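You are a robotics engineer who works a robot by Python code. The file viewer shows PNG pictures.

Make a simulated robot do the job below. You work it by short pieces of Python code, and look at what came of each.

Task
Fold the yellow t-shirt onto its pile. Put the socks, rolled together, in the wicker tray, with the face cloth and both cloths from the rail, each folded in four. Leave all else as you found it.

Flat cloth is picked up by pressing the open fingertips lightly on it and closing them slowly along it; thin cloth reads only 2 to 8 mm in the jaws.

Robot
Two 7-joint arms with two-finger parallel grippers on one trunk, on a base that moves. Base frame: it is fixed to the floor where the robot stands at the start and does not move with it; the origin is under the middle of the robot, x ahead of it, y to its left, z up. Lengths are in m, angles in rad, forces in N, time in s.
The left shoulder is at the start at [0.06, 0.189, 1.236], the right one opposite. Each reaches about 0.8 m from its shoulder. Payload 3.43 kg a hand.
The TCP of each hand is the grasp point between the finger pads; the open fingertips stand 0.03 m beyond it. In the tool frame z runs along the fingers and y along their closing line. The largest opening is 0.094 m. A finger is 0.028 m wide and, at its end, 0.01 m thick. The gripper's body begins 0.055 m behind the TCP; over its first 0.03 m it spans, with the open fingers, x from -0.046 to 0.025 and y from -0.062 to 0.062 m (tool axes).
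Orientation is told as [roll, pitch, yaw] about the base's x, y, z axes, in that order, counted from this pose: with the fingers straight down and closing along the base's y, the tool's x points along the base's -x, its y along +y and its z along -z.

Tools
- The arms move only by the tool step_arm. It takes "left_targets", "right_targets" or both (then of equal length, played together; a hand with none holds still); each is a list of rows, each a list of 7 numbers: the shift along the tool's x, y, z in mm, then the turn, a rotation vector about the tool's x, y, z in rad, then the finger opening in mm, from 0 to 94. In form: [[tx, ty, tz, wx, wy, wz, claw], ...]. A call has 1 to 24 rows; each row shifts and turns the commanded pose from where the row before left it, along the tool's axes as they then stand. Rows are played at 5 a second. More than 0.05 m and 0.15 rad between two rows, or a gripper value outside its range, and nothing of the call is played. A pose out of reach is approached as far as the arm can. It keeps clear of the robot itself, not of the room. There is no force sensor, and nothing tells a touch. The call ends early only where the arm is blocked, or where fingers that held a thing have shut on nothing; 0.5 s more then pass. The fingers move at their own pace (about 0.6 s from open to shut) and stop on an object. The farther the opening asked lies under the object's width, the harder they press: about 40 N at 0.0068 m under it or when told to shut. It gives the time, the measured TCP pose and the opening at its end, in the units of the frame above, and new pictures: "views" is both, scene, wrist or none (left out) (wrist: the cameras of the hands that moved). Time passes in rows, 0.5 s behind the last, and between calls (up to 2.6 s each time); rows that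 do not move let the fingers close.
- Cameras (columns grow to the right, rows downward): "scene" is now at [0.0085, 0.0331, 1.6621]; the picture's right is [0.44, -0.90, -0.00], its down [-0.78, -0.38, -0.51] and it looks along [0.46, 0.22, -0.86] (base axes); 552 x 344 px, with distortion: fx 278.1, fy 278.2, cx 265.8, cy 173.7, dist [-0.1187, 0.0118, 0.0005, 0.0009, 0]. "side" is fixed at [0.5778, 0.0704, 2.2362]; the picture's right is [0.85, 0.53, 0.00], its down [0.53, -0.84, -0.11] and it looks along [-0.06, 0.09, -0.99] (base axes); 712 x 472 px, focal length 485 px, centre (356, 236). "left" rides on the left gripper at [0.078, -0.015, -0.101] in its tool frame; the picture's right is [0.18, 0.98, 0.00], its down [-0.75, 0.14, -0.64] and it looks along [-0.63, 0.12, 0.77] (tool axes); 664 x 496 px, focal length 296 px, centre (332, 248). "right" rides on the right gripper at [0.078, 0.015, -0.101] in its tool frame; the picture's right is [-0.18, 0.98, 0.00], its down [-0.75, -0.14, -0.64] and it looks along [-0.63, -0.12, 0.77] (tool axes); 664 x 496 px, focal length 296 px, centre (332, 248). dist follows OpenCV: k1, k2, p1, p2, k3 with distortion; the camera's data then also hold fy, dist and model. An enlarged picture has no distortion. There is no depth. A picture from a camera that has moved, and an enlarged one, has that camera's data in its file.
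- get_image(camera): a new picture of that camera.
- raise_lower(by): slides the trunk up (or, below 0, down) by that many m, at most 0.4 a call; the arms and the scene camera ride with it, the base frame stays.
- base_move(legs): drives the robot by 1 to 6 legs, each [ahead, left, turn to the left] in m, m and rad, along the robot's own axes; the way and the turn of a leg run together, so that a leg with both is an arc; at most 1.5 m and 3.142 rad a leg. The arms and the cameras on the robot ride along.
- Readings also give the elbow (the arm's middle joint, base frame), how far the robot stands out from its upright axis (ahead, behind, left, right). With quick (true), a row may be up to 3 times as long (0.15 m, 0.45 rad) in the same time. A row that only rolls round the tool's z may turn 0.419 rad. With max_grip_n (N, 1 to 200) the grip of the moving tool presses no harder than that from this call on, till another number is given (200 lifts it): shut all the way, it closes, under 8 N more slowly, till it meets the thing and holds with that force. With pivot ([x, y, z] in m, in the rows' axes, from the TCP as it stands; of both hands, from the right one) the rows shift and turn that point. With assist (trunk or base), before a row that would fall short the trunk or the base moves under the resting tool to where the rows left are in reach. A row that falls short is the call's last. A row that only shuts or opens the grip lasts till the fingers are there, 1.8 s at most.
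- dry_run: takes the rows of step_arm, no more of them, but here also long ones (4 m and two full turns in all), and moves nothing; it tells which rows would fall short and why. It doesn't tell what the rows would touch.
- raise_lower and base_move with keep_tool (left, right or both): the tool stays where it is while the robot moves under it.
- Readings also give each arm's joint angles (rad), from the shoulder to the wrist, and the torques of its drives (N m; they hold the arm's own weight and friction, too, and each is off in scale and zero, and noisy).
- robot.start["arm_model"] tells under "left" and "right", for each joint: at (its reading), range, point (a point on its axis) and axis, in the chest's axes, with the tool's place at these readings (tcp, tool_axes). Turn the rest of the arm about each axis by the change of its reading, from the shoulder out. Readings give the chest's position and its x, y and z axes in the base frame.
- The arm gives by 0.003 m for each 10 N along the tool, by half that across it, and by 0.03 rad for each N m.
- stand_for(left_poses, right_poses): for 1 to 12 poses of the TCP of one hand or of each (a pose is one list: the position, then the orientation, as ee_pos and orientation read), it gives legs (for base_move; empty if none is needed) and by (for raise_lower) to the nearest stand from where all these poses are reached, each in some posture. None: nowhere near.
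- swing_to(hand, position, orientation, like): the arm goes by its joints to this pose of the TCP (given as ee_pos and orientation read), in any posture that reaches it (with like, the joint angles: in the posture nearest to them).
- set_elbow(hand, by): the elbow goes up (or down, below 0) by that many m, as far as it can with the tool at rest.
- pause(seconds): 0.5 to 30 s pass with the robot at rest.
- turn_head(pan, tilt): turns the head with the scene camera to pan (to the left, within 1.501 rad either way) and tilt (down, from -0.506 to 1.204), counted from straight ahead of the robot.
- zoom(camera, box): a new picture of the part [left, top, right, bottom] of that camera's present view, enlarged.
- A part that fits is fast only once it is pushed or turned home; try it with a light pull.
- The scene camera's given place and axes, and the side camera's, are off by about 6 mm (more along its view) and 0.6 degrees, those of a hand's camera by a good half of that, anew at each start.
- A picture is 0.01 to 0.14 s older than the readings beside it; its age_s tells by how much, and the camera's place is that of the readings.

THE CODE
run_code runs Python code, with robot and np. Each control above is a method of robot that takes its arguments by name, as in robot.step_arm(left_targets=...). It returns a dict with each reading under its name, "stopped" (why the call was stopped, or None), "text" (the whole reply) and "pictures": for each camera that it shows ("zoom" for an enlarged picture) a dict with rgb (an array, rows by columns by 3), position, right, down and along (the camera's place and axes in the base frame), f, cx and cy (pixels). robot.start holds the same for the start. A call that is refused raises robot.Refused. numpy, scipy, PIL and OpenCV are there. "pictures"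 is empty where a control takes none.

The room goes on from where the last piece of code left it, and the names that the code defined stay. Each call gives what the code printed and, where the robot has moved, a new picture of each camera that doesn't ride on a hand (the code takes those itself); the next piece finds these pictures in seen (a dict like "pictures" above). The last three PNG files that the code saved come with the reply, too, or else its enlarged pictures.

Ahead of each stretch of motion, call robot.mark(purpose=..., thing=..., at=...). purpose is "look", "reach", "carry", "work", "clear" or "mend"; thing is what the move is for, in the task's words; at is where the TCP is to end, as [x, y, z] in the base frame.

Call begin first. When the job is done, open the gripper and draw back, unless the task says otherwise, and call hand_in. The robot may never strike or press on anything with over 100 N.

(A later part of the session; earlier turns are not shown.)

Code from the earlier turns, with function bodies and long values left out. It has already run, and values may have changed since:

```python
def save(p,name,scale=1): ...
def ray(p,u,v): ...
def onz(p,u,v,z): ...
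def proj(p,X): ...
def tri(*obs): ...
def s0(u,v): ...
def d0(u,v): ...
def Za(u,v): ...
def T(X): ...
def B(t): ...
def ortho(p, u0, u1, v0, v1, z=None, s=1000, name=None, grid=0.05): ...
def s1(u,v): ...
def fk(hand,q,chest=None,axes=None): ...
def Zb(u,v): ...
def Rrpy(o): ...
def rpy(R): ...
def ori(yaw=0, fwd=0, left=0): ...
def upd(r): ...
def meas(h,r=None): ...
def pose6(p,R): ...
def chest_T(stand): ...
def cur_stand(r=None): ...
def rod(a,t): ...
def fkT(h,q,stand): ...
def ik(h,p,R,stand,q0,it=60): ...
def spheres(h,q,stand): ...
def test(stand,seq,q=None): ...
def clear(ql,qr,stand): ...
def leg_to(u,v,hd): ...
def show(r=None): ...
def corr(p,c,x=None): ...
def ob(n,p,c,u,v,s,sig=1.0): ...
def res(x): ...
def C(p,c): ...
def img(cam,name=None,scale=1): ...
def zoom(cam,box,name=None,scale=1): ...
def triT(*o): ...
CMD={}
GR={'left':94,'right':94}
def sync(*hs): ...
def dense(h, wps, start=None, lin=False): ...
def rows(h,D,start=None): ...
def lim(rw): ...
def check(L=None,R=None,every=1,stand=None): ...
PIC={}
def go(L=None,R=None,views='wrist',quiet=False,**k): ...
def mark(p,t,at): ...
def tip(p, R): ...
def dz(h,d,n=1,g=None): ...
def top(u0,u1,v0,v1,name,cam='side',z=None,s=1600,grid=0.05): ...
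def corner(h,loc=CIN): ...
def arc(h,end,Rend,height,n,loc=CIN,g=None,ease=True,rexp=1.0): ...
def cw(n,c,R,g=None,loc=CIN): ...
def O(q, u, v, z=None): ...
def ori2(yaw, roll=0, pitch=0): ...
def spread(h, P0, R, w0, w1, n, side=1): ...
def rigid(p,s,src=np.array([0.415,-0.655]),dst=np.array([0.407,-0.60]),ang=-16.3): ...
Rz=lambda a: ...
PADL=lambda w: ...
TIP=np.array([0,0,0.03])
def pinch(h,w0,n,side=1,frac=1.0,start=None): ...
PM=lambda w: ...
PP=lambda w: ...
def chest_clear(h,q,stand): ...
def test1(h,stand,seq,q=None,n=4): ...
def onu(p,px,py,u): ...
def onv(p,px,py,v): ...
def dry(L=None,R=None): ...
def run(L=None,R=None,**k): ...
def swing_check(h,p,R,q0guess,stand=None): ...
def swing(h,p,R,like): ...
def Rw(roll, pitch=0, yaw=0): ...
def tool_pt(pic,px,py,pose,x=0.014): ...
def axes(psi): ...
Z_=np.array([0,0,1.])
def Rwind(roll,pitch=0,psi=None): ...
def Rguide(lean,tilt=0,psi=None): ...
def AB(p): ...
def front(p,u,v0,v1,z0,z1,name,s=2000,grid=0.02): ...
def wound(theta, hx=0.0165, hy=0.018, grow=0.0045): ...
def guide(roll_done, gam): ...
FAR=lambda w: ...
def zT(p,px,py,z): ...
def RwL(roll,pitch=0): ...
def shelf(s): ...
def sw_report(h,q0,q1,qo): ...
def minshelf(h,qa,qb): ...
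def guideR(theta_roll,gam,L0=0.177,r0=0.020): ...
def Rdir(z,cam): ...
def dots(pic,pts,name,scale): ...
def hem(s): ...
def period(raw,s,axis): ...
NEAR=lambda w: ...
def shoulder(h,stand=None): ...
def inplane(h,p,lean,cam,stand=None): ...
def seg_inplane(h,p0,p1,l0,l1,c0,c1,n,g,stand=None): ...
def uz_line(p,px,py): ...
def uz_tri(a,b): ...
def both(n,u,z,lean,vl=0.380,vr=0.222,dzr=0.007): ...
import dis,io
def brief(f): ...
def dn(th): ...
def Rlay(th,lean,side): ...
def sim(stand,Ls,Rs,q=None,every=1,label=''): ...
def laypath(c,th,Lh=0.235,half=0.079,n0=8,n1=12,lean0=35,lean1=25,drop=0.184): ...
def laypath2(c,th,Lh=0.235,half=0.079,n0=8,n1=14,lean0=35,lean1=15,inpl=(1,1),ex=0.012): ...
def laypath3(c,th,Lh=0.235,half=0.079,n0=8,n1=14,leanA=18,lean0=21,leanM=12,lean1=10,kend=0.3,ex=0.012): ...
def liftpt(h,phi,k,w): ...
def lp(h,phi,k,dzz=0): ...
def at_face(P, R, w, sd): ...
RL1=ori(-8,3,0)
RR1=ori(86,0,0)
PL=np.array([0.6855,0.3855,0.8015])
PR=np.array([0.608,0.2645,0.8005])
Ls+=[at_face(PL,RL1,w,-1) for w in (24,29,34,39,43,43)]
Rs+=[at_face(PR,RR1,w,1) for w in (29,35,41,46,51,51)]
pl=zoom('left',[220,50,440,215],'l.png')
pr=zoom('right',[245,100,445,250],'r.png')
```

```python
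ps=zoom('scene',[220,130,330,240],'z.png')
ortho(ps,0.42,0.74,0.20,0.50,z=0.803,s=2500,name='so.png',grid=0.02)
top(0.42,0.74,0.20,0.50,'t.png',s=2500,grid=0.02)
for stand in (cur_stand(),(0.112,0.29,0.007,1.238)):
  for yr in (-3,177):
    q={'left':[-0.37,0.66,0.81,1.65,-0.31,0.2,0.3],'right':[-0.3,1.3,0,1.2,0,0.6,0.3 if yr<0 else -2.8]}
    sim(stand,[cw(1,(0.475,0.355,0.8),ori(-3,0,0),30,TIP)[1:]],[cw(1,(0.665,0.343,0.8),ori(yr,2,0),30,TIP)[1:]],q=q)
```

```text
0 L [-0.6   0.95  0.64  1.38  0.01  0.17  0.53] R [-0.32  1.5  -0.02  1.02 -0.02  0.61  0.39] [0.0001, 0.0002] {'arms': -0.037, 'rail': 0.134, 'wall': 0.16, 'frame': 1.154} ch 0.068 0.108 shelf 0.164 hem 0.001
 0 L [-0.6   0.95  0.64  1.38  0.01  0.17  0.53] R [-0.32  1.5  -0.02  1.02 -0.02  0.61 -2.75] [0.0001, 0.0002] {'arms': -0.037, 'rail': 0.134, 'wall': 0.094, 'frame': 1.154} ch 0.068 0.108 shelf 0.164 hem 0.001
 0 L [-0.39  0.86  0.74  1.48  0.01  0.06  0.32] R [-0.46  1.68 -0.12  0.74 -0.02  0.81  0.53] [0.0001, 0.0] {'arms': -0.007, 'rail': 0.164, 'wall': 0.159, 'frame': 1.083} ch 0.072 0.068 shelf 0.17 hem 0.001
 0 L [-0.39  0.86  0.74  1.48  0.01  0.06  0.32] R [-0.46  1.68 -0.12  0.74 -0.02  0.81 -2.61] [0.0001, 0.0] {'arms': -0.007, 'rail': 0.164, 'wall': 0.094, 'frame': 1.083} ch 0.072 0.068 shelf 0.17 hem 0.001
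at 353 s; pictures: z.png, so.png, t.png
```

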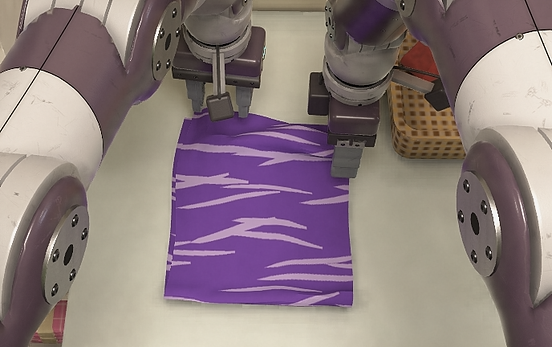

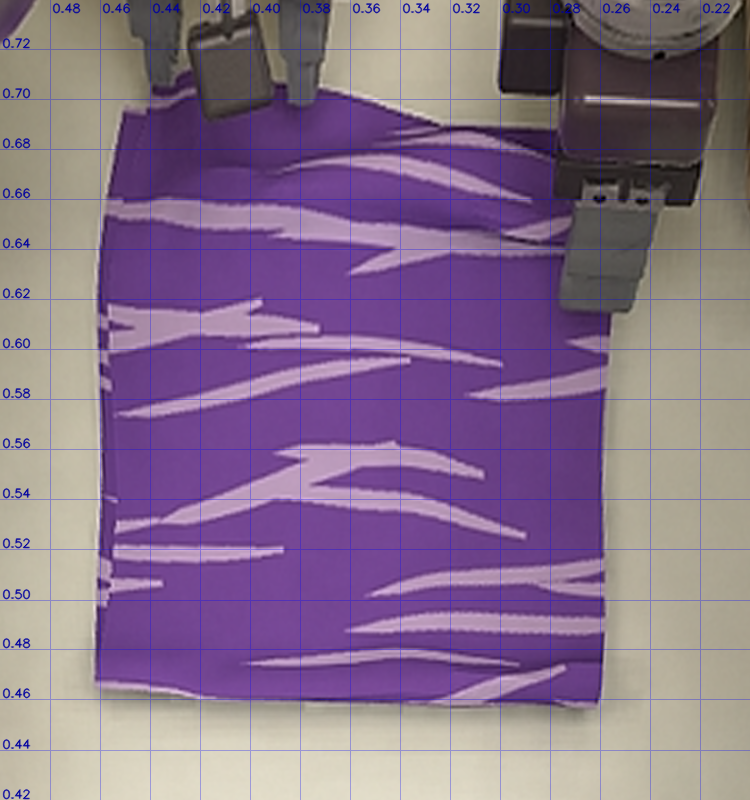

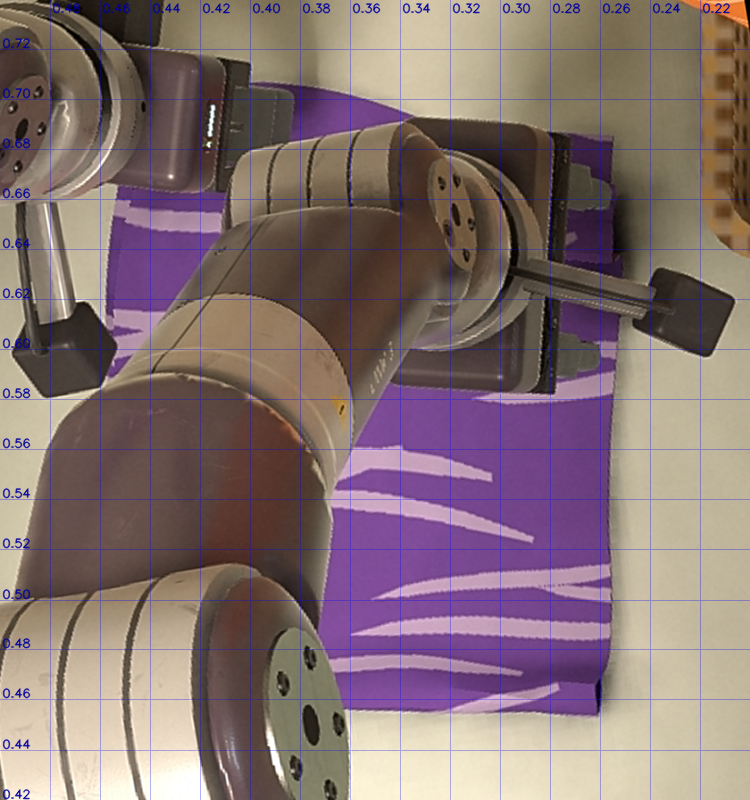

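```python
def swivel(h,p,R,stand,q0,step=0.12,n=14,sgn=1):
    q,e=ik(h,p,R,stand,q0); out=[q.copy()]; prev=None
    for i in range(n):
        P,A,Rt=fkT(h,q,stand)
        J=np.vstack([np.cross(A[:7],P[-1]-P[:7]).T,np.array(A[:7]).T])
        nv=np.linalg.svd(J)[2][-1]
        if prev is None:
            P2,_,_=fkT(h,q+1e-3*nv,stand); dv=(P2[3]-P[3])[1]*(1 if h=='left' else -1)
            nv=nv*np.sign(dv)*sgn
        elif nv@prev<0: nv=-nv
        prev=nv
        q,e=ik(h,p,R,stand,q+step*nv)
        if e>1e-3: break
        out.append(q.copy())
    return out
pN=cw(1,(0.476,0.357,0.8),ori(-2,0,0),30,TIP)[1:3]; pF=cw(1,(0.672,0.351,0.8),ori(-2,3,0),30,TIP)[1:3]
for stand in (cur_stand(),(0.112,0.30,0.007,1.238)):
    ql=swivel('left',*pN,stand,[-0.6,0.95,0.64,1.38,0,0.17,0.5],step=0.25,n=16)
    qr=swivel('right',*pF,stand,[-0.32,1.5,0,1.02,0,0.6,0.4],step=0.25,n=8)
    print(stand)
    for a in ql[::2]:
        print(np.round(a,2),np.round(fkT('left',a,stand)[0][3],3),[round(clear(a,b,stand)['arms'],3) for b in qr[::2]],round(chest_clear('left',a,stand),3))
    for b in qr[::2]: print('  R',np.round(b,2),np.round(fkT('right',b,stand)[0][3],3))
```

```text
(np.float64(0.11415231269073012), np.float64(0.3704682165953751), np.float64(0.00742463185098019), np.float64(1.2404))
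[-0.59  0.95  0.64  1.38  0.01  0.17  0.54] [0.41  0.4   1.296] [-0.041, -0.039, -0.026, -0.018, -0.018] 0.069
[-0.59  0.78  1.    1.09  0.01  0.27  0.55] [0.388 0.415 1.286] [-0.026, -0.027, -0.02, -0.015, -0.015] 0.069
[-0.59  0.66  1.32  0.76  0.    0.4   0.55] [0.362 0.432 1.271] [-0.005, -0.009, -0.009, -0.009, -0.009] 0.069
[-0.59  0.6   1.61  0.38  0.    0.54  0.55] [0.335 0.45  1.249] [0.018, 0.013, 0.005, -0.001, -0.001] 0.049
[-0.59  0.6   1.62  0.36  0.    0.55  0.55] [0.333 0.451 1.247] [0.02, 0.014, 0.006, -0.0, -0.0] 0.048
[-0.59  0.6   1.63  0.36  0.    0.55  0.55] [0.333 0.452 1.247] [0.02, 0.015, 0.006, -0.0, -0.0] 0.047
[-0.59  0.6   1.63  0.36  0.    0.55  0.55] [0.333 0.452 1.247] [0.02, 0.015, 0.006, -0.0, -0.0] 0.047
[-0.59  0.6   1.63  0.36  0.    0.55  0.55] [0.333 0.452 1.247] [0.02, 0.015, 0.006, -0.0, -0.0] 0.047
[-0.59  0.6   1.63  0.36  0.    0.55  0.55] [0.333 0.452 1.247] [0.02, 0.015, 0.006, -0.0, -0.0] 0.047
  R [-0.33  1.52 -0.02  0.97 -0.03  0.62  0.39] [0.475 0.287 1.225]
  R [-0.33  1.38  0.35  0.68 -0.03  0.69  0.39] [0.464 0.283 1.212]
  R [-0.33  1.33  0.64  0.31 -0.02  0.81  0.39] [0.445 0.276 1.185]
  R [-0.33  1.37  0.75  0.06 -0.02  0.91  0.38] [0.432 0.271 1.161]
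  R [-0.33  1.36  0.75  0.06 -0.02  0.91  0.38] [0.432 0.271 1.161]
(0.112, 0.3, 0.007, 1.238)
[-0.41  0.88  0.71  1.48  0.01  0.07  0.36] [0.427 0.378 1.302] [-0.011, -0.001, 0.002, 0.002, 0.002] 0.072
[-0.41  0.7   1.06  1.2   0.01  0.18  0.36] [0.4   0.389 1.295] [-0.006, 0.001, 0.003, 0.003, 0.003] 0.072
[-0.41  0.56  1.39  0.88  0.    0.31  0.37] [0.37  0.402 1.282] [0.003, 0.006, 0.007, 0.007, 0.007] 0.072
[-0.41  0.49  1.62  0.62  0.    0.42  0.37] [0.346 0.412 1.268] [0.012, 0.011, 0.011, 0.011, 0.011] 0.072
[-0.41  0.48  1.63  0.61  0.    0.42  0.37] [0.346 0.413 1.268] [0.012, 0.011, 0.011, 0.011, 0.011] 0.072
[-0.41  0.48  1.63  0.61  0.    0.42  0.37] [0.346 0.413 1.268] [0.012, 0.011, 0.011, 0.011, 0.011] 0.072
[-0.41  0.48  1.63  0.61  0.    0.42  0.37] [0.346 0.413 1.268] [0.012, 0.011, 0.011, 0.011, 0.011] 0.072
[-0.41  0.48  1.63  0.61  0.    0.42  0.37] [0.346 0.413 1.268] [0.012, 0.011, 0.011, 0.011, 0.011] 0.072
[-0.41  0.48  1.63  0.61  0.    0.42  0.37] [0.346 0.413 1.268] [0.012, 0.011, 0.011, 0.011, 0.011] 0.072
  R [-0.45  1.69 -0.12  0.71 -0.03  0.81  0.51] [0.455 0.251 1.185]
  R [-0.45  1.58  0.22  0.4  -0.03  0.89  0.51] [0.446 0.246 1.167]
  R [-0.45  1.58  0.29  0.3  -0.03  0.93  0.51] [0.441 0.243 1.157]
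  R [-0.45  1.58  0.29  0.3  -0.03  0.93  0.51] [0.441 0.243 1.157]
  R [-0.45  1.58  0.29  0.3  -0.03  0.93  0.51] [0.441 0.243 1.157]
at 353 s; pictures: none, as the robot has not moved
```

```python
stand=cur_stand()
for tl,tr in ((0,0),(0,25),(-4,25),(-15,0),(-20,0),(-20,4),(-25,0)):
    for yr,j7 in ((178,-2.8),):
        q={'left':[-0.6,0.95,0.64,1.38,0,0.17,0.5],'right':[-0.3,1.3,0,1.2,0,0.6,j7]}
        Ls=[cw(1,(0.476,0.357,0.8),ori(-2,0,tl*t),30,TIP)[1:] for t in np.linspace(0,1,6)]
        Rs=[cw(1,(0.672,0.351,0.8),ori(yr,3,tr*t),30,TIP)[1:] for t in np.linspace(0,1,6)]
        print(tl,tr,end=' ')
        import contextlib
        b=io.StringIO()
        with contextlib.redirect_stdout(b): sim(stand,Ls,Rs,q=q,every=10)
        print(b.getvalue().splitlines()[-1])
```

```text
0 0  5 L [-0.59  0.95  0.64  1.38  0.01  0.17  0.54] R [-0.33  1.53 -0.03  0.98 -0.03  0.62 -2.75] [0.0, 0.0] {'arms': -0.041, 'rail': 0.137, 'wall': 0.089, 'frame': 1.155} ch 0.069 0.104 shelf 0.162 hem -0.001
0 25  5 L [-0.59  0.95  0.64  1.38  0.01  0.17  0.54] R [-0.23  1.4   0.73  0.06  0.36  0.87 -2.97] [0.0, 0.0615] {'arms': 0.002, 'rail': 0.185, 'wall': 0.08, 'frame': 1.128} ch 0.069 0.073 shelf 0.162 hem -0.005
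-4 25  5 L [-0.55  0.86  0.8   1.3   0.41  0.15  0.11] R [-0.23  1.4   0.73  0.06  0.36  0.87 -2.97] [0.0, 0.0615] {'arms': 0.017, 'rail': 0.185, 'wall': 0.08, 'frame': 1.128} ch 0.068 0.073 shelf 0.155 hem -0.005
-15 0  5 L [-0.44  0.62  1.35  0.88  0.94  0.3  -0.5 ] R [-0.33  1.53 -0.03  0.98 -0.03  0.62 -2.75] [0.0, 0.0] {'arms': 0.03, 'rail': 0.137, 'wall': 0.089, 'frame': 1.155} ch 0.069 0.104 shelf 0.147 hem -0.001
-20 0  5 L [-0.39  0.58  1.5   0.74  1.06  0.37 -0.66] R [-0.33  1.53 -0.03  0.98 -0.03  0.62 -2.75] [0.0, 0.0] {'arms': 0.051, 'rail': 0.137, 'wall': 0.089, 'frame': 1.155} ch 0.071 0.104 shelf 0.131 hem -0.001
-20 4  5 L [-0.39  0.58  1.5   0.74  1.06  0.37 -0.66] R [-0.3   1.51 -0.02  1.01  0.09  0.57 -2.88] [0.0, 0.0001] {'arms': 0.062, 'rail': 0.133, 'wall': 0.089, 'frame': 1.153} ch 0.071 0.11 shelf 0.131 hem -0.001
-25 0  5 L [-0.33  0.58  1.6   0.62  1.15  0.45 -0.79] R [-0.33  1.53 -0.03  0.98 -0.03  0.62 -2.75] [0.0, 0.0] {'arms': 0.07, 'rail': 0.137, 'wall': 0.089, 'frame': 1.155} ch 0.07 0.104 shelf 0.116 hem -0.001
at 353 s; pictures: none, as the robot has not moved
```

```python
Ls=dense('left',[cw(5,(0.59,0.40,0.855),ori(-5,1,-5),34,TIP),cw(6,(0.476,0.359,0.832),ori(-2,0,-2),28,TIP)])
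Rs=dense('right',[cw(5,(0.63,0.228,0.866),ori(110,0,0),40,TIP),cw(6,(0.635,0.22,0.868),ori(150,0,0),28,TIP)])
mark('reach','centre line of the purple cloth',Ls[-1][0])
run(Ls,Rs)
pl=PIC['left']; save(pl,'l.png')
ortho(pl,0.42,0.56,0.23,0.49,z=0.804,s=3500,name='lo.png',grid=0.01)
```

```text
left 11 (22.5, 0.022); right 11 (12.8, 0.116); every row is in reach
model: err 0.0002 {'arms': (0.037, 0), 'rail': (0.104, 9), 'wall': (0.137, 10), 'frame': (1.065, 4)} [-0.57  0.95  0.41  1.65  0.28  0.11  0.25] [-0.08  1.16  0.06  1.44 -0.    0.48 -2.53]
left at [0.4775 0.3586 0.8607] err mm [ 1.5 -1.5 -1.3] rot [-0.002 -0.008 -0.004] grip 0.027 q [-0.572, 0.948, 0.424, 1.642, 0.257, 0.103, 0.272] tau [-0.22, -14.61, -7.15, -1.7, 0.09, -0.06, 0.01]
right at [0.6354 0.2204 0.9003] err mm [0.4 0.4 2.3] rot [ 0.005 -0.001  0.001] grip 0.0286 q [-0.075, 1.136, 0.082, 1.436, 0.009, 0.482, -2.545] tau [-0.68, -15.52, -8.08, -2.74, -0.06, -0.01, 0.06]
t 356.5 chest z 1.2403
at 356 s; pictures: scene, side, l.png, lo.png
```

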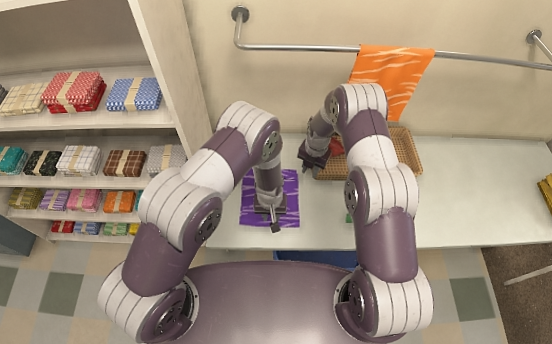

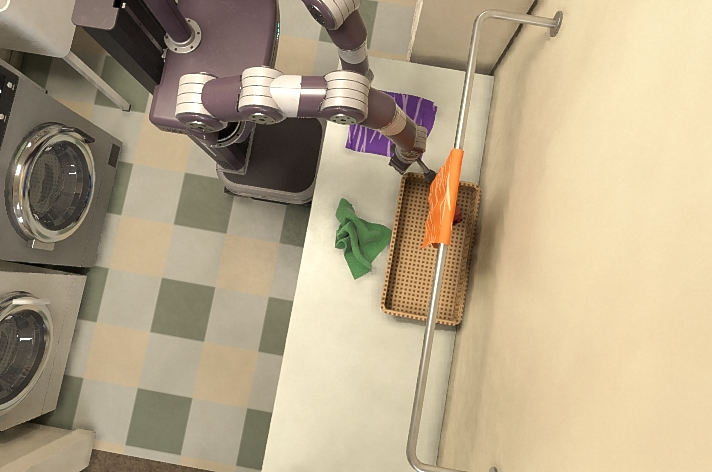

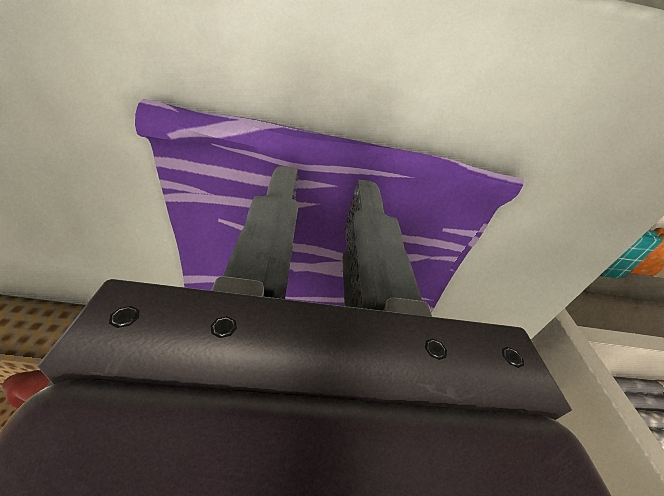

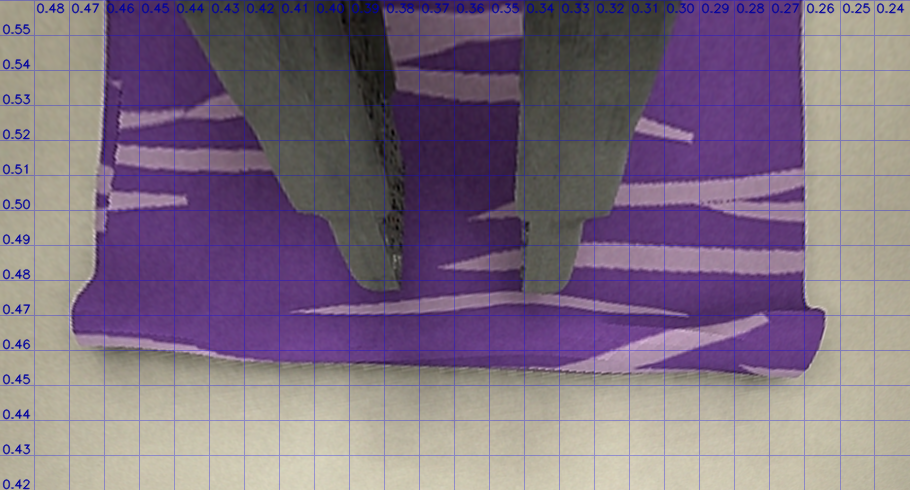

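```python
RL=ori(-1,0,0); PN=np.array([0.4675,0.3615,0.7995])
Ls=dense('left',[cw(2,PN+Z_*0.009,RL,30,TIP),cw(2,PN,RL,30,TIP)]); Ls+=[Ls[-1]]
Ls+=[(Ls[-1][0],RL,w) for w in (25,20,15,10,5,0,0)]
st_=Ls[-1][:2]
GRs=dict(GR); GR['left']=0
Ls+=dense('left',[cw(4,PN+Z_*0.007,ori(-1,0,-17),0,TIP)],start=st_); GR.update(GRs)
n1=len(Ls)
Rs=[(CMD['right'][0],CMD['right'][1],28)]*(n1-3)+dense('right',[cw(8,(0.671,0.349,0.835),ori(177,3,2),30,TIP)])
Ls+=[Ls[-1]]*(len(Rs)-len(Ls))
mark('work','purple cloth, second fold',PN+Z_*0.035)
run(Ls,Rs)
pr=PIC['right']; save(pr,'r.png'); save(PIC['left'],'l.png')
ortho(pr,0.60,0.74,0.23,0.49,z=0.803,s=3500,name='ro.png',grid=0.01)
```

```text
left 21 (15.2, 0.074); right 21 (17.1, 0.059); every row is in reach
model: err 0.0001 {'arms': (0.039, 1), 'rail': (0.104, 13), 'wall': (0.09, 20), 'frame': (1.083, 0)} [-0.42  0.54  1.45  0.86  1.02  0.32 -0.59] [-0.31  1.4  -0.01  1.1   0.03  0.59 -2.8 ]
left at [0.47   0.3698 0.8345] err mm [ 2.5 -0.5 -0.7] rot [-0.002 -0.002 -0.003] grip 0.0068 q [-0.419, 0.546, 1.442, 0.857, 1.023, 0.319, -0.59] tau [0.17, -11.6, -6.5, -2.71, 0.17, 0.24, -0.01]
right at [0.6688 0.3497 0.8678] err mm [-0.6  1.8  2.9] rot [ 0.002 -0.004  0.002] grip 0.0286 q [-0.312, 1.37, 0.009, 1.115, 0.031, 0.581, -2.798] tau [0.06, -16.98, -9.03, -3.69, -0.06, 0.1, 0.09]
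t 367.0 chest z 1.2404
at 367 s; pictures: scene, side, r.png, l.png, ro.png
```

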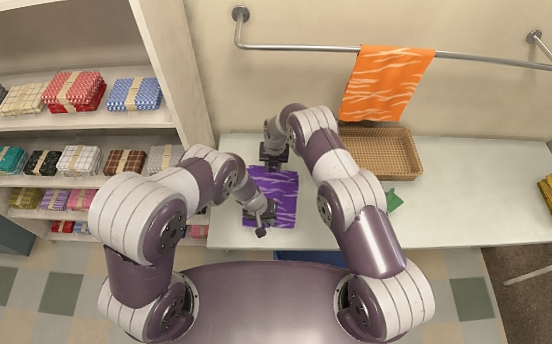

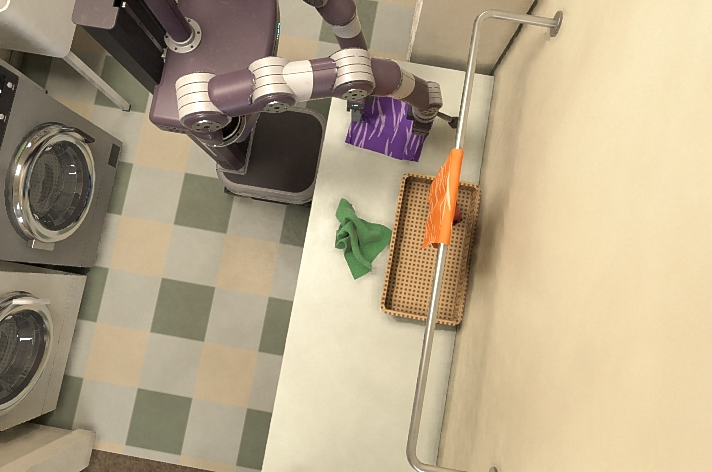

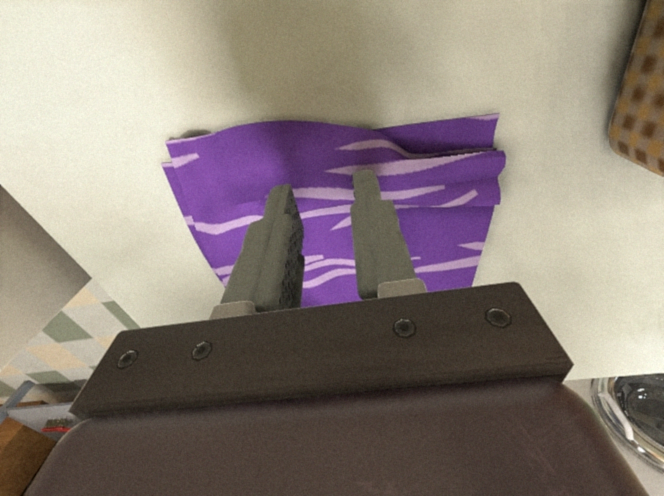

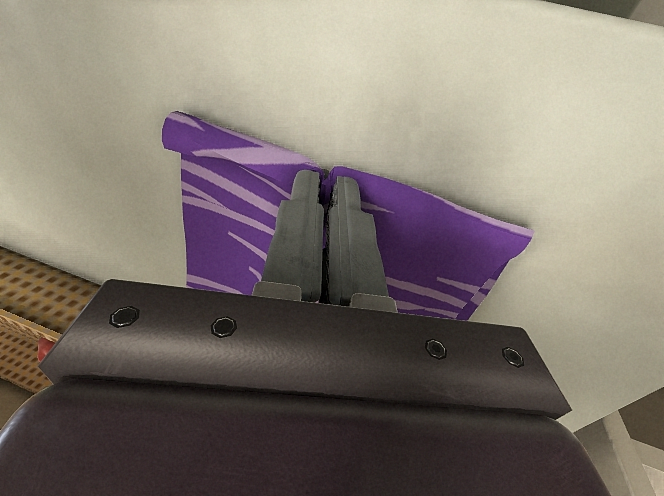

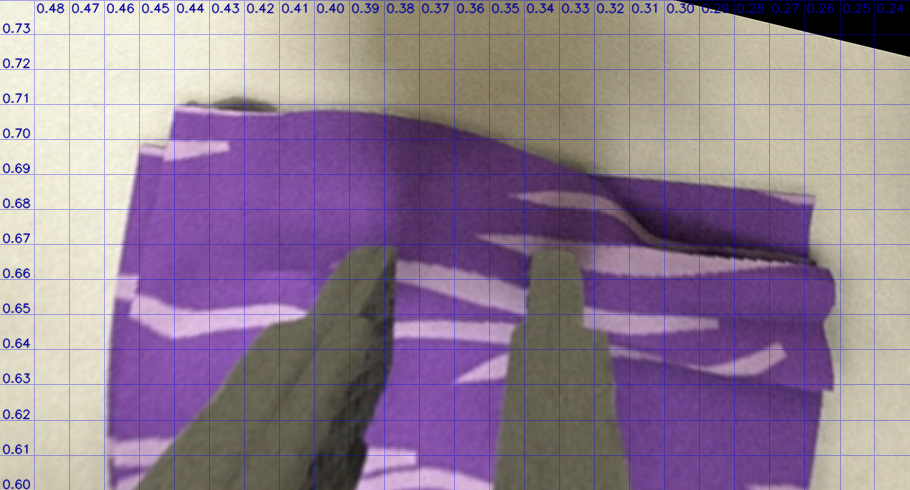

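```python
RR=ori(177,1,1); PF=np.array([0.6755,0.3525,0.7983])
Rs=dense('right',[cw(2,PF+Z_*0.009,RR,30,TIP),cw(2,PF,RR,30,TIP)]); Rs+=[Rs[-1]]
p=Rs[-1][0]
Rs+=[(p+np.array([0,0.0002*(i%2),0]),RR,w) for i,w in enumerate((25,20,15,10,5,0,0),1)]
Ls=[(CMD['left'][0],CMD['left'][1],0)]*len(Rs)
def pair(C,th,half): 
    d,n=dn(th); return np.array(C)-d*half, np.array(C)+d*half
half=np.linalg.norm((PF-PN)[:2])/2; print(half)
g0=dict(GR); GR['right']=0
a1,b1=pair((0.571,0.357,0.85),-4,half); a2,b2=pair((0.570,0.352,0.925),-22,half)
Ls+=dense('left',[cw(4,a1,ori(-3,0,-15),0,TIP),cw(4,a2,ori(-21,0,-7),0,TIP)],start=Ls[-1][:2])
Rs+=dense('right',[cw(4,b1,ori(175,2,1),0,TIP),cw(4,b2,ori(158,4,1),0,TIP)],start=Rs[-1][:2]); GR.update(g0)
mark('work','purple cloth, second fold',Rs[-1][0])
run(Ls,Rs)
save(PIC['right'],'r.png'); save(PIC['left'],'l.png')
zoom('scene',[200,110,340,240],'z.png',1.2)
```

```text
0.10409731024382904
left 20 (23.7, 0.086); right 20 (24.9, 0.075); every row is in reach
model: err 0.0002 {'arms': (0.043, 16), 'rail': (0.078, 19), 'wall': (0.081, 1), 'frame': (1.137, 19)} [-0.44  0.29  1.02  1.47  0.36  0.32 -0.27] [-0.25  1.1   0.03  1.35 -0.    0.59 -2.5 ]
left at [0.4747 0.3944 0.9545] err mm [ 1.2 -0.2 -0.3] rot [-0.002 -0.009  0.003] grip 0.0068 q [-0.442, 0.311, 0.96, 1.536, 0.382, 0.293, -0.293] tau [0.21, -11.2, -8.02, -2.96, 0.02, 0.03, 0.03]
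right at [0.6646 0.3128 0.9582] err mm [0.2 0.3 3.3] rot [ 0.001 -0.001  0.004] grip 0.0018 q [-0.253, 1.021, 0.141, 1.295, 0.0, 0.609, -2.501] tau [-0.13, -15.29, -9.08, -3.83, -0.07, -0.03, 0.02]
t 372.3 chest z 1.2373
at 373 s; pictures: scene, side, r.png, l.png, z.png
```

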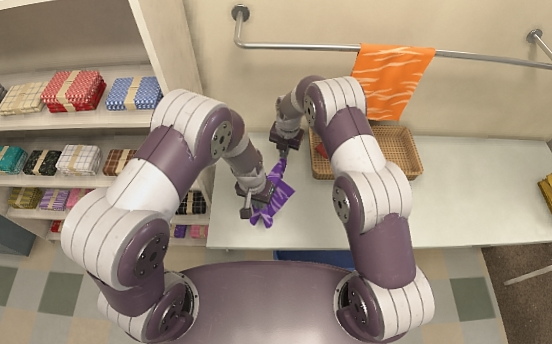

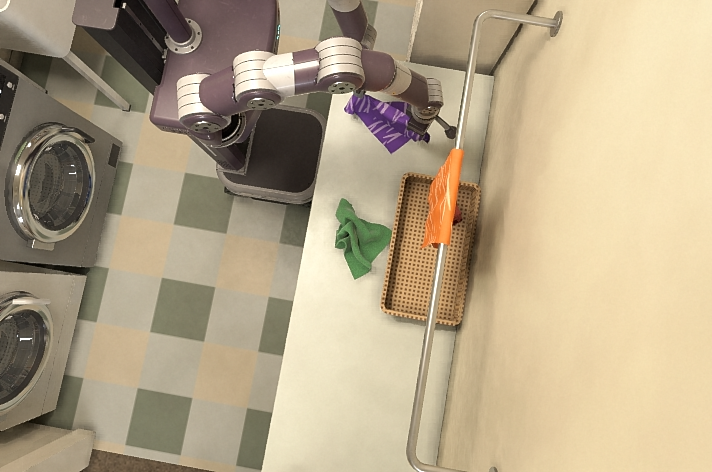

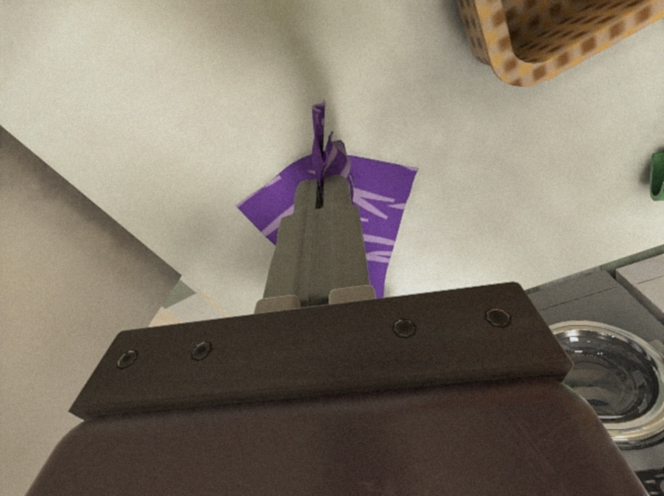

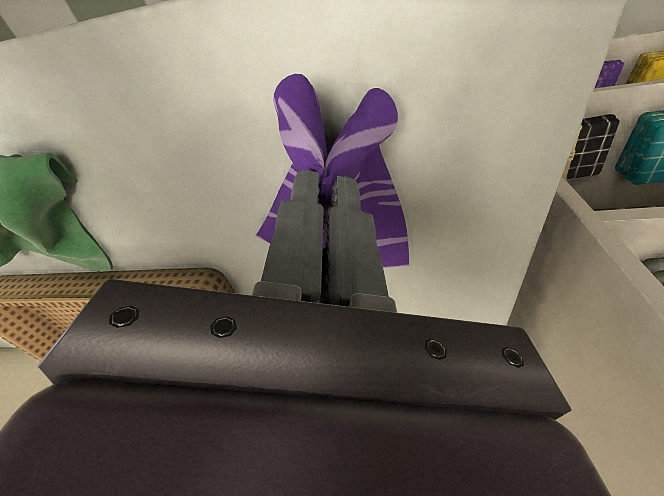

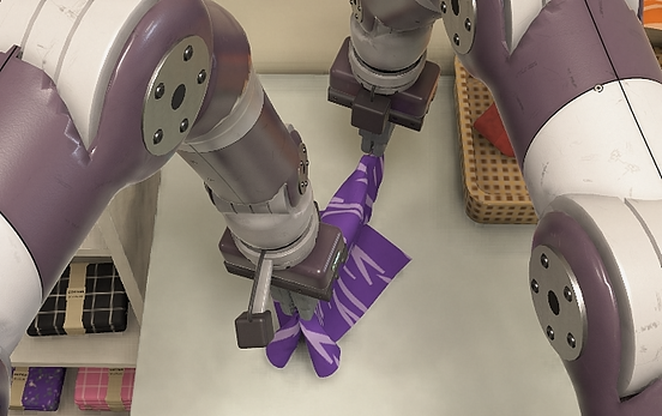

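```python
pr=PIC['right']
print('bottom corners',zT(pr,238,206,0.802),zT(pr,416,168,0.802))
a=zoom('right',[215,80,455,260],'r.png')
top(0.42,0.74,0.22,0.52,'t.png',s=2500,grid=0.02)
b=zoom('left',[225,60,445,290],'l.png')
```

```text
bottom corners [0.6559 0.4372 0.802 ] [0.6014 0.2687 0.802 ]
at 373 s; pictures: r.png, t.png, l.png
```

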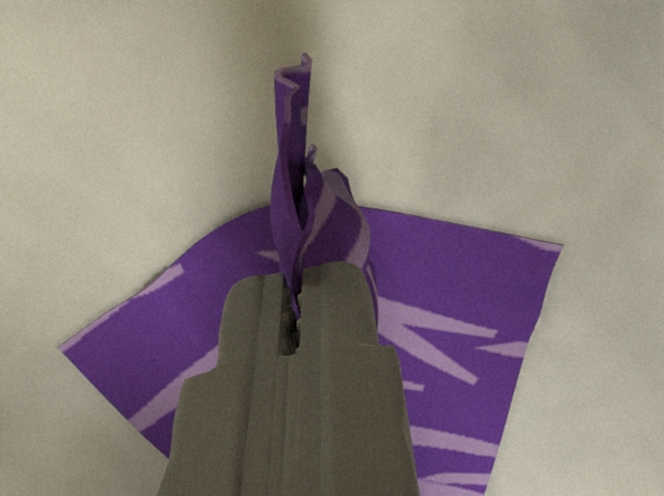

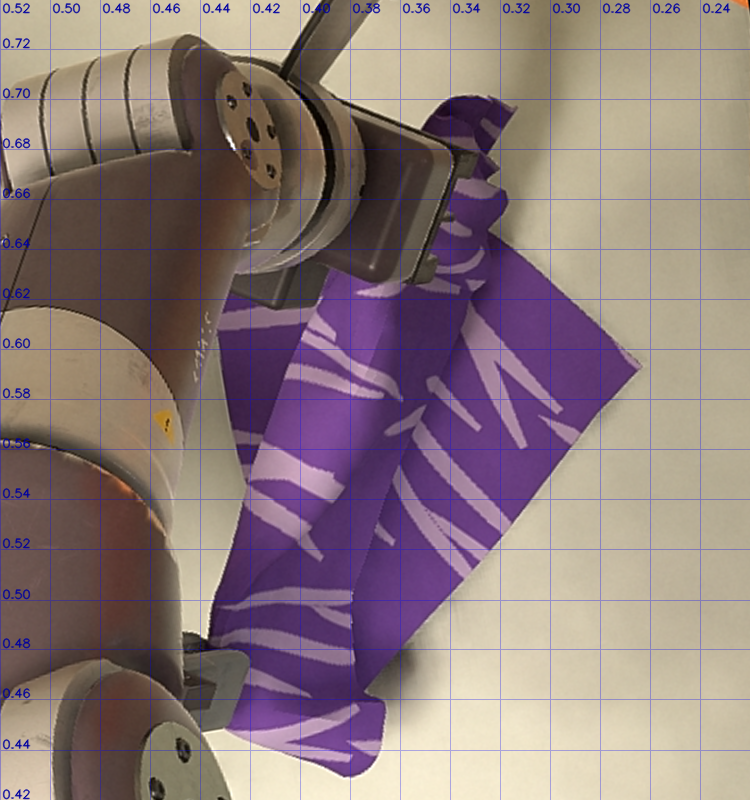

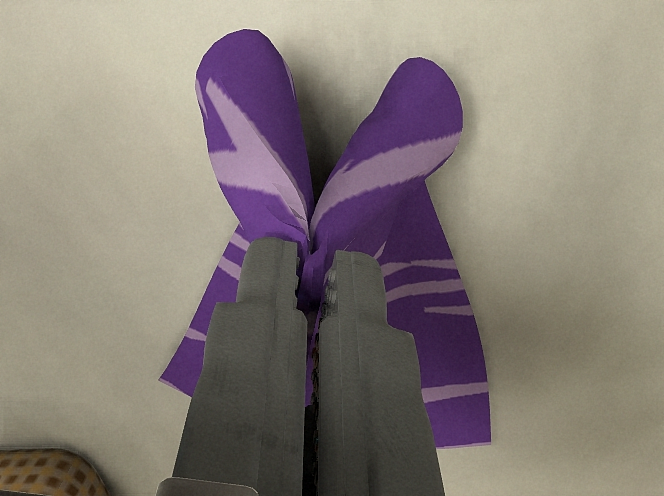

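```python
A=np.array([0.4735,0.3945,0.925])
def arcR(z,az,L=0.206):
    r=np.sqrt(L*L-(A[2]-z)**2); a=np.radians(az); return np.array([A[0]+r*np.cos(a),A[1]+r*np.sin(a),z])
Rs=dense('right',[cw(3,arcR(0.905,-17),ori(163,2,1),0,TIP),cw(4,arcR(0.868,-16),ori(164,0,1),0,TIP)])
Ls=dense('left',[cw(7,A,ori(-17,0,-11),0,TIP)])
mark('mend','purple cloth, bottom layer missed',Rs[-1][0])
run(Ls,Rs)
a=zoom('right',[165,30,505,285],'r.png')
top(0.42,0.74,0.22,0.52,'t.png',s=2500,grid=0.02)
zoom('scene',[220,130,330,240],'z.png',1.3)
```

```text
left 7 (0.8, 0.014); right 7 (11.3, 0.031); every row is in reach
model: err 0.0002 {'arms': (0.056, 1), 'rail': (0.08, 0), 'wall': (0.095, 4), 'frame': (1.142, 0)} [-0.38  0.25  1.06  1.48  0.59  0.33 -0.48] [-0.3   1.26  0.1   1.08  0.03  0.7  -2.58]
left at [0.4751 0.3994 0.9538] err mm [ 1.6 -0.8 -0.6] rot [ 0.003 -0.009  0.   ] grip 0.0068 q [-0.393, 0.25, 1.061, 1.485, 0.581, 0.314, -0.464] tau [0.24, -11.08, -8.15, -2.62, 0.03, 0.0, 0.02]
right at [0.6641 0.3407 0.901 ] err mm [0.3 1.3 3. ] rot [ 0.005 -0.004  0.003] grip 0.0018 q [-0.298, 1.232, 0.11, 1.105, 0.03, 0.684, -2.583] tau [-0.75, -16.94, -9.25, -3.77, -0.05, 0.06, 0.08]
t 375.3 chest z 1.2374
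at 375 s; pictures: scene, side, r.png, t.png, z.png
```

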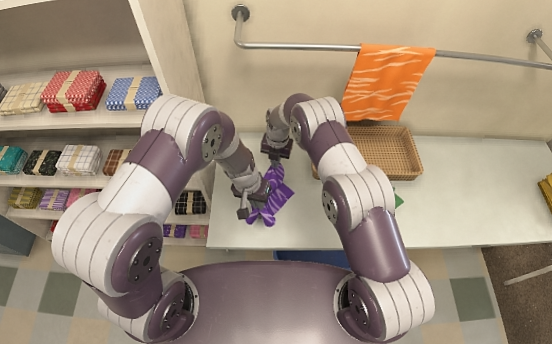

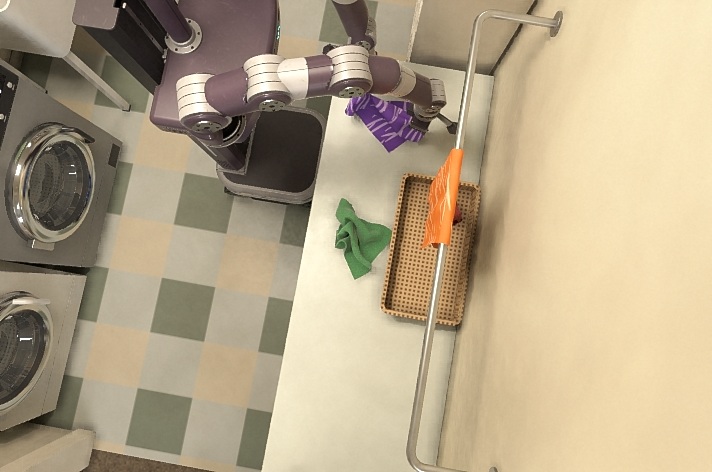

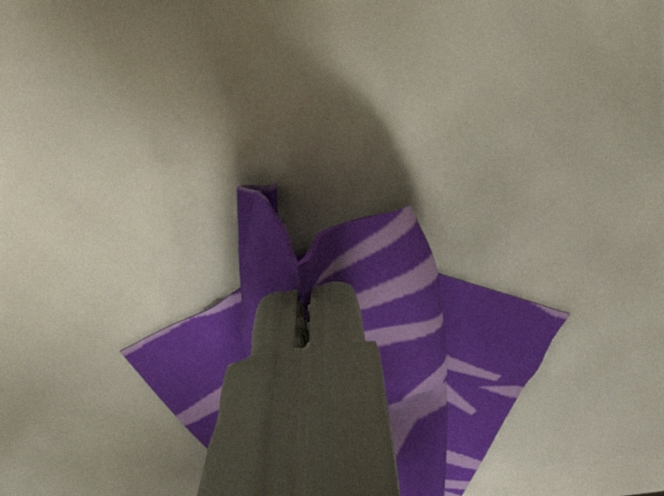

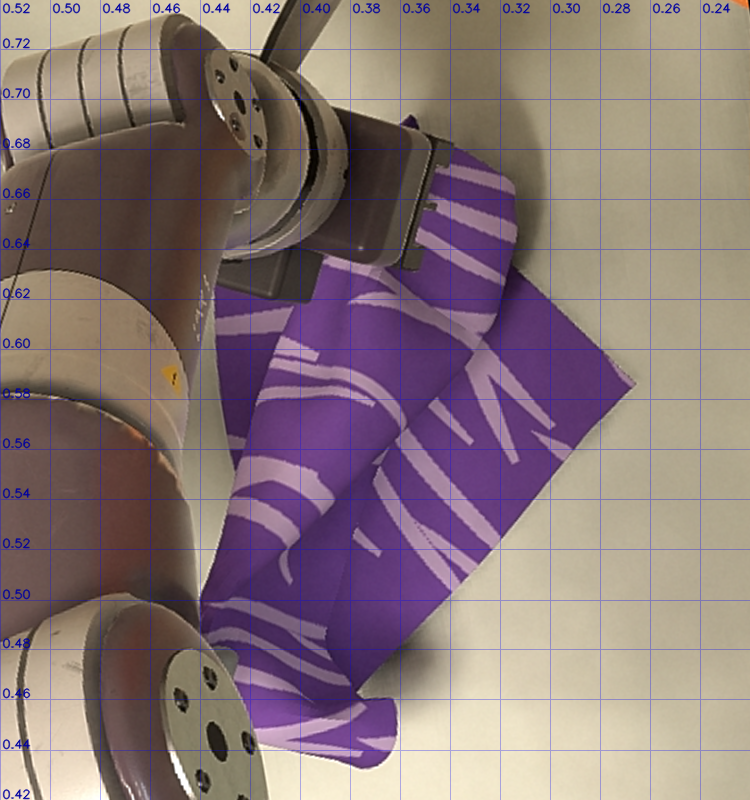

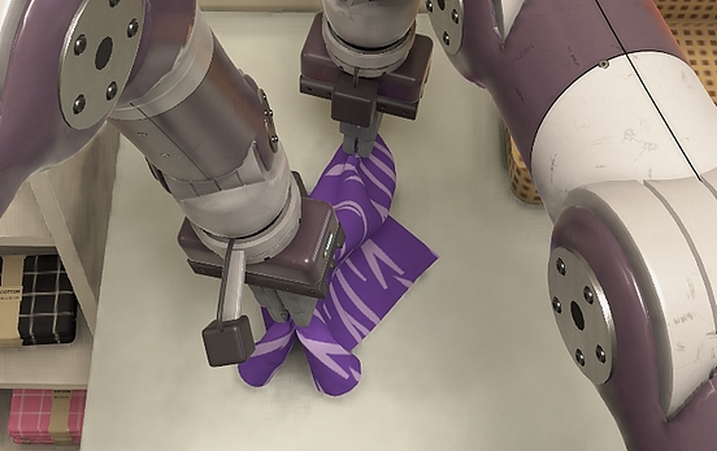

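```python
RL=ori(-9,0,-9)
Ls=dense('left',[cw(4,(0.482,0.388,0.87),ori(-12,0,-12),0,TIP),cw(5,(0.487,0.382,0.808),RL,0,TIP)])
Rs=dense('right',[cw(4,(0.682,0.348,0.885),ori(168,3,1),0,TIP),cw(5,(0.680,0.350,0.885),ori(168,3,1),0,TIP)])
p=Ls[-1][0]; Ls+=[(p+Z_*0.001,RL,20),(p+Z_*0.002,RL,40),(p+Z_*0.012,RL,46),(p+Z_*0.03+[0,0.006,0],ori(-14,0,-9),46)]
p,R,_=Rs[-1]; Rs+=[(p,R,20),(p+Z_*0.003,R,40),(p+Z_*0.008+[0,-0.008,0],ori(165,3,1),40),(p+Z_*0.012+[-0.004,-0.025,0],ori(158,2,1),40)]
st_=(Ls[-1][:2],Rs[-1][:2]); g0=dict(GR); GR['left']=46; GR['right']=40
Ls+=dense('left',[cw(4,(0.49,0.44,0.86),ori(-45,0,-5),40,TIP),cw(7,(0.49,0.47,0.85),ori(-99,0,0),36,TIP)],start=st_[0])
Rs+=dense('right',[cw(4,(0.63,0.265,0.895),ori(130,0,1),38,TIP),cw(7,(0.47,0.27,0.85),ori(81,-2,0),36,TIP)],start=st_[1]); GR.update(g0)
mark('mend','purple cloth, bottom layer missed',(Ls[-1][0]+Rs[-1][0])/2)
run(Ls,Rs)
save(PIC['right'],'r.png'); save(PIC['left'],'l.png')
top(0.40,0.74,0.22,0.52,'t.png',s=2500,grid=0.02)
```

```text
left 24 (19.0, 0.136); right 24 (30.8, 0.124); every row is in reach
model: err 0.0002 {'arms': (0.034, 8), 'rail': (0.087, 12), 'wall': (0.083, 3), 'frame': (1.101, 19)} [-0.28  0.47  1.15  1.26  0.    0.26 -1.46] [-0.27  0.81  0.5   1.81  0.16  0.06 -1.29]
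left at [0.4913 0.4694 0.8795] err mm [ 1.3 -0.6 -0.5] rot [-0.003 -0.002 -0.001] grip 0.0366 q [-0.281, 0.471, 1.141, 1.267, 0.009, 0.258, -1.461] tau [0.14, -12.61, -7.35, -2.03, -0.05, -0.02, 0.08]
right at [0.4709 0.2705 0.8819] err mm [-0.1  0.5  1.9] rot [ 0.007 -0.005  0.002] grip 0.037 q [-0.271, 0.771, 0.552, 1.789, 0.243, 0.059, -1.381] tau [-0.25, -12.22, -5.87, -0.69, 0.07, 0.07, -0.02]
t 380.5 chest z 1.2375
at 380 s; pictures: scene, side, r.png, l.png, t.png
```

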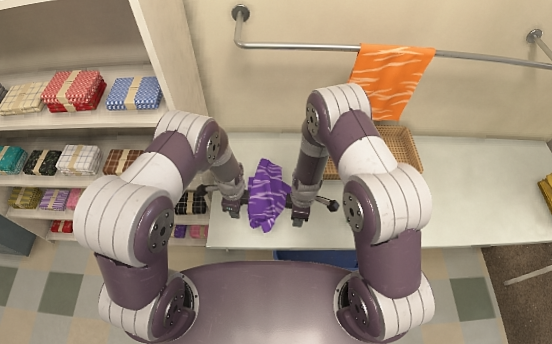

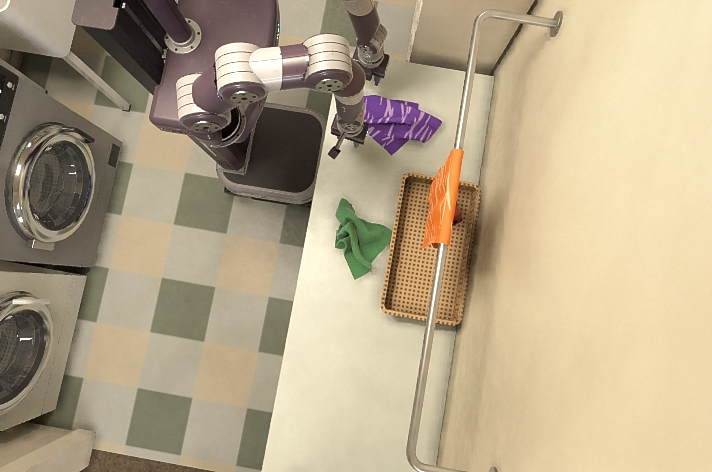

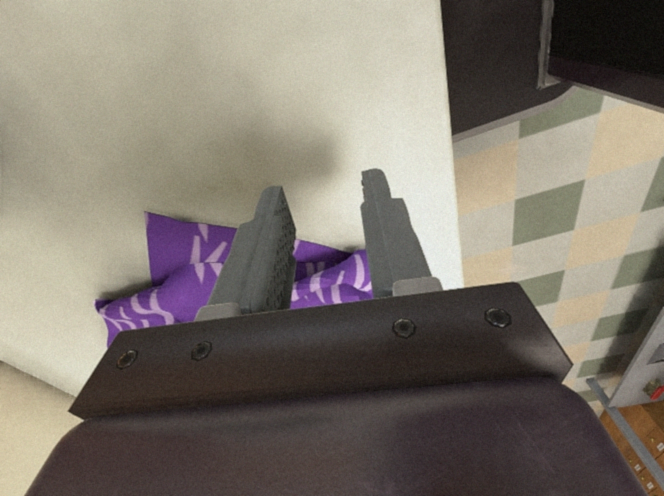

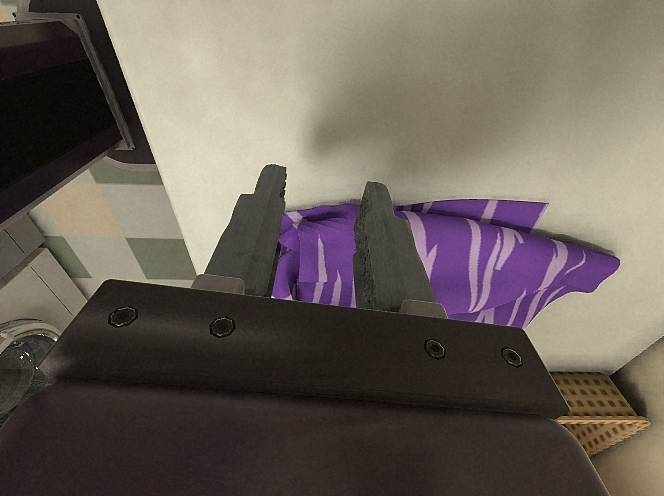

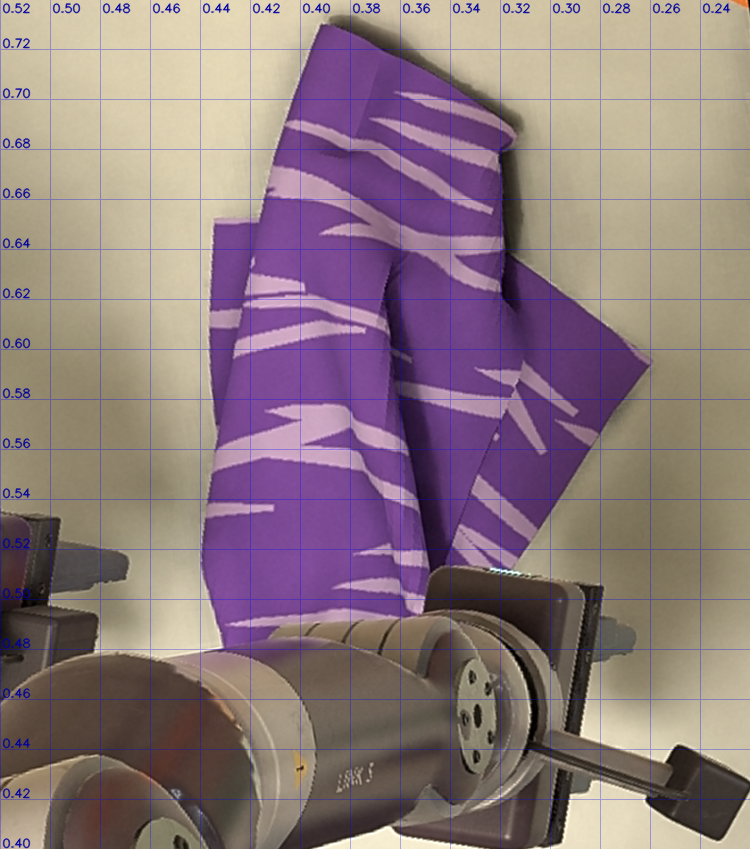

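```python
ps=zoom('scene',[228,150,308,235],'z.png',2)
ortho(ps,0.40,0.74,0.24,0.48,z=0.81,s=3000,name='so.png',grid=0.02)
pl=zoom('left',[240,170,460,320],'l.png')
```

```text
at 380 s; pictures: z.png, so.png, l.png
```

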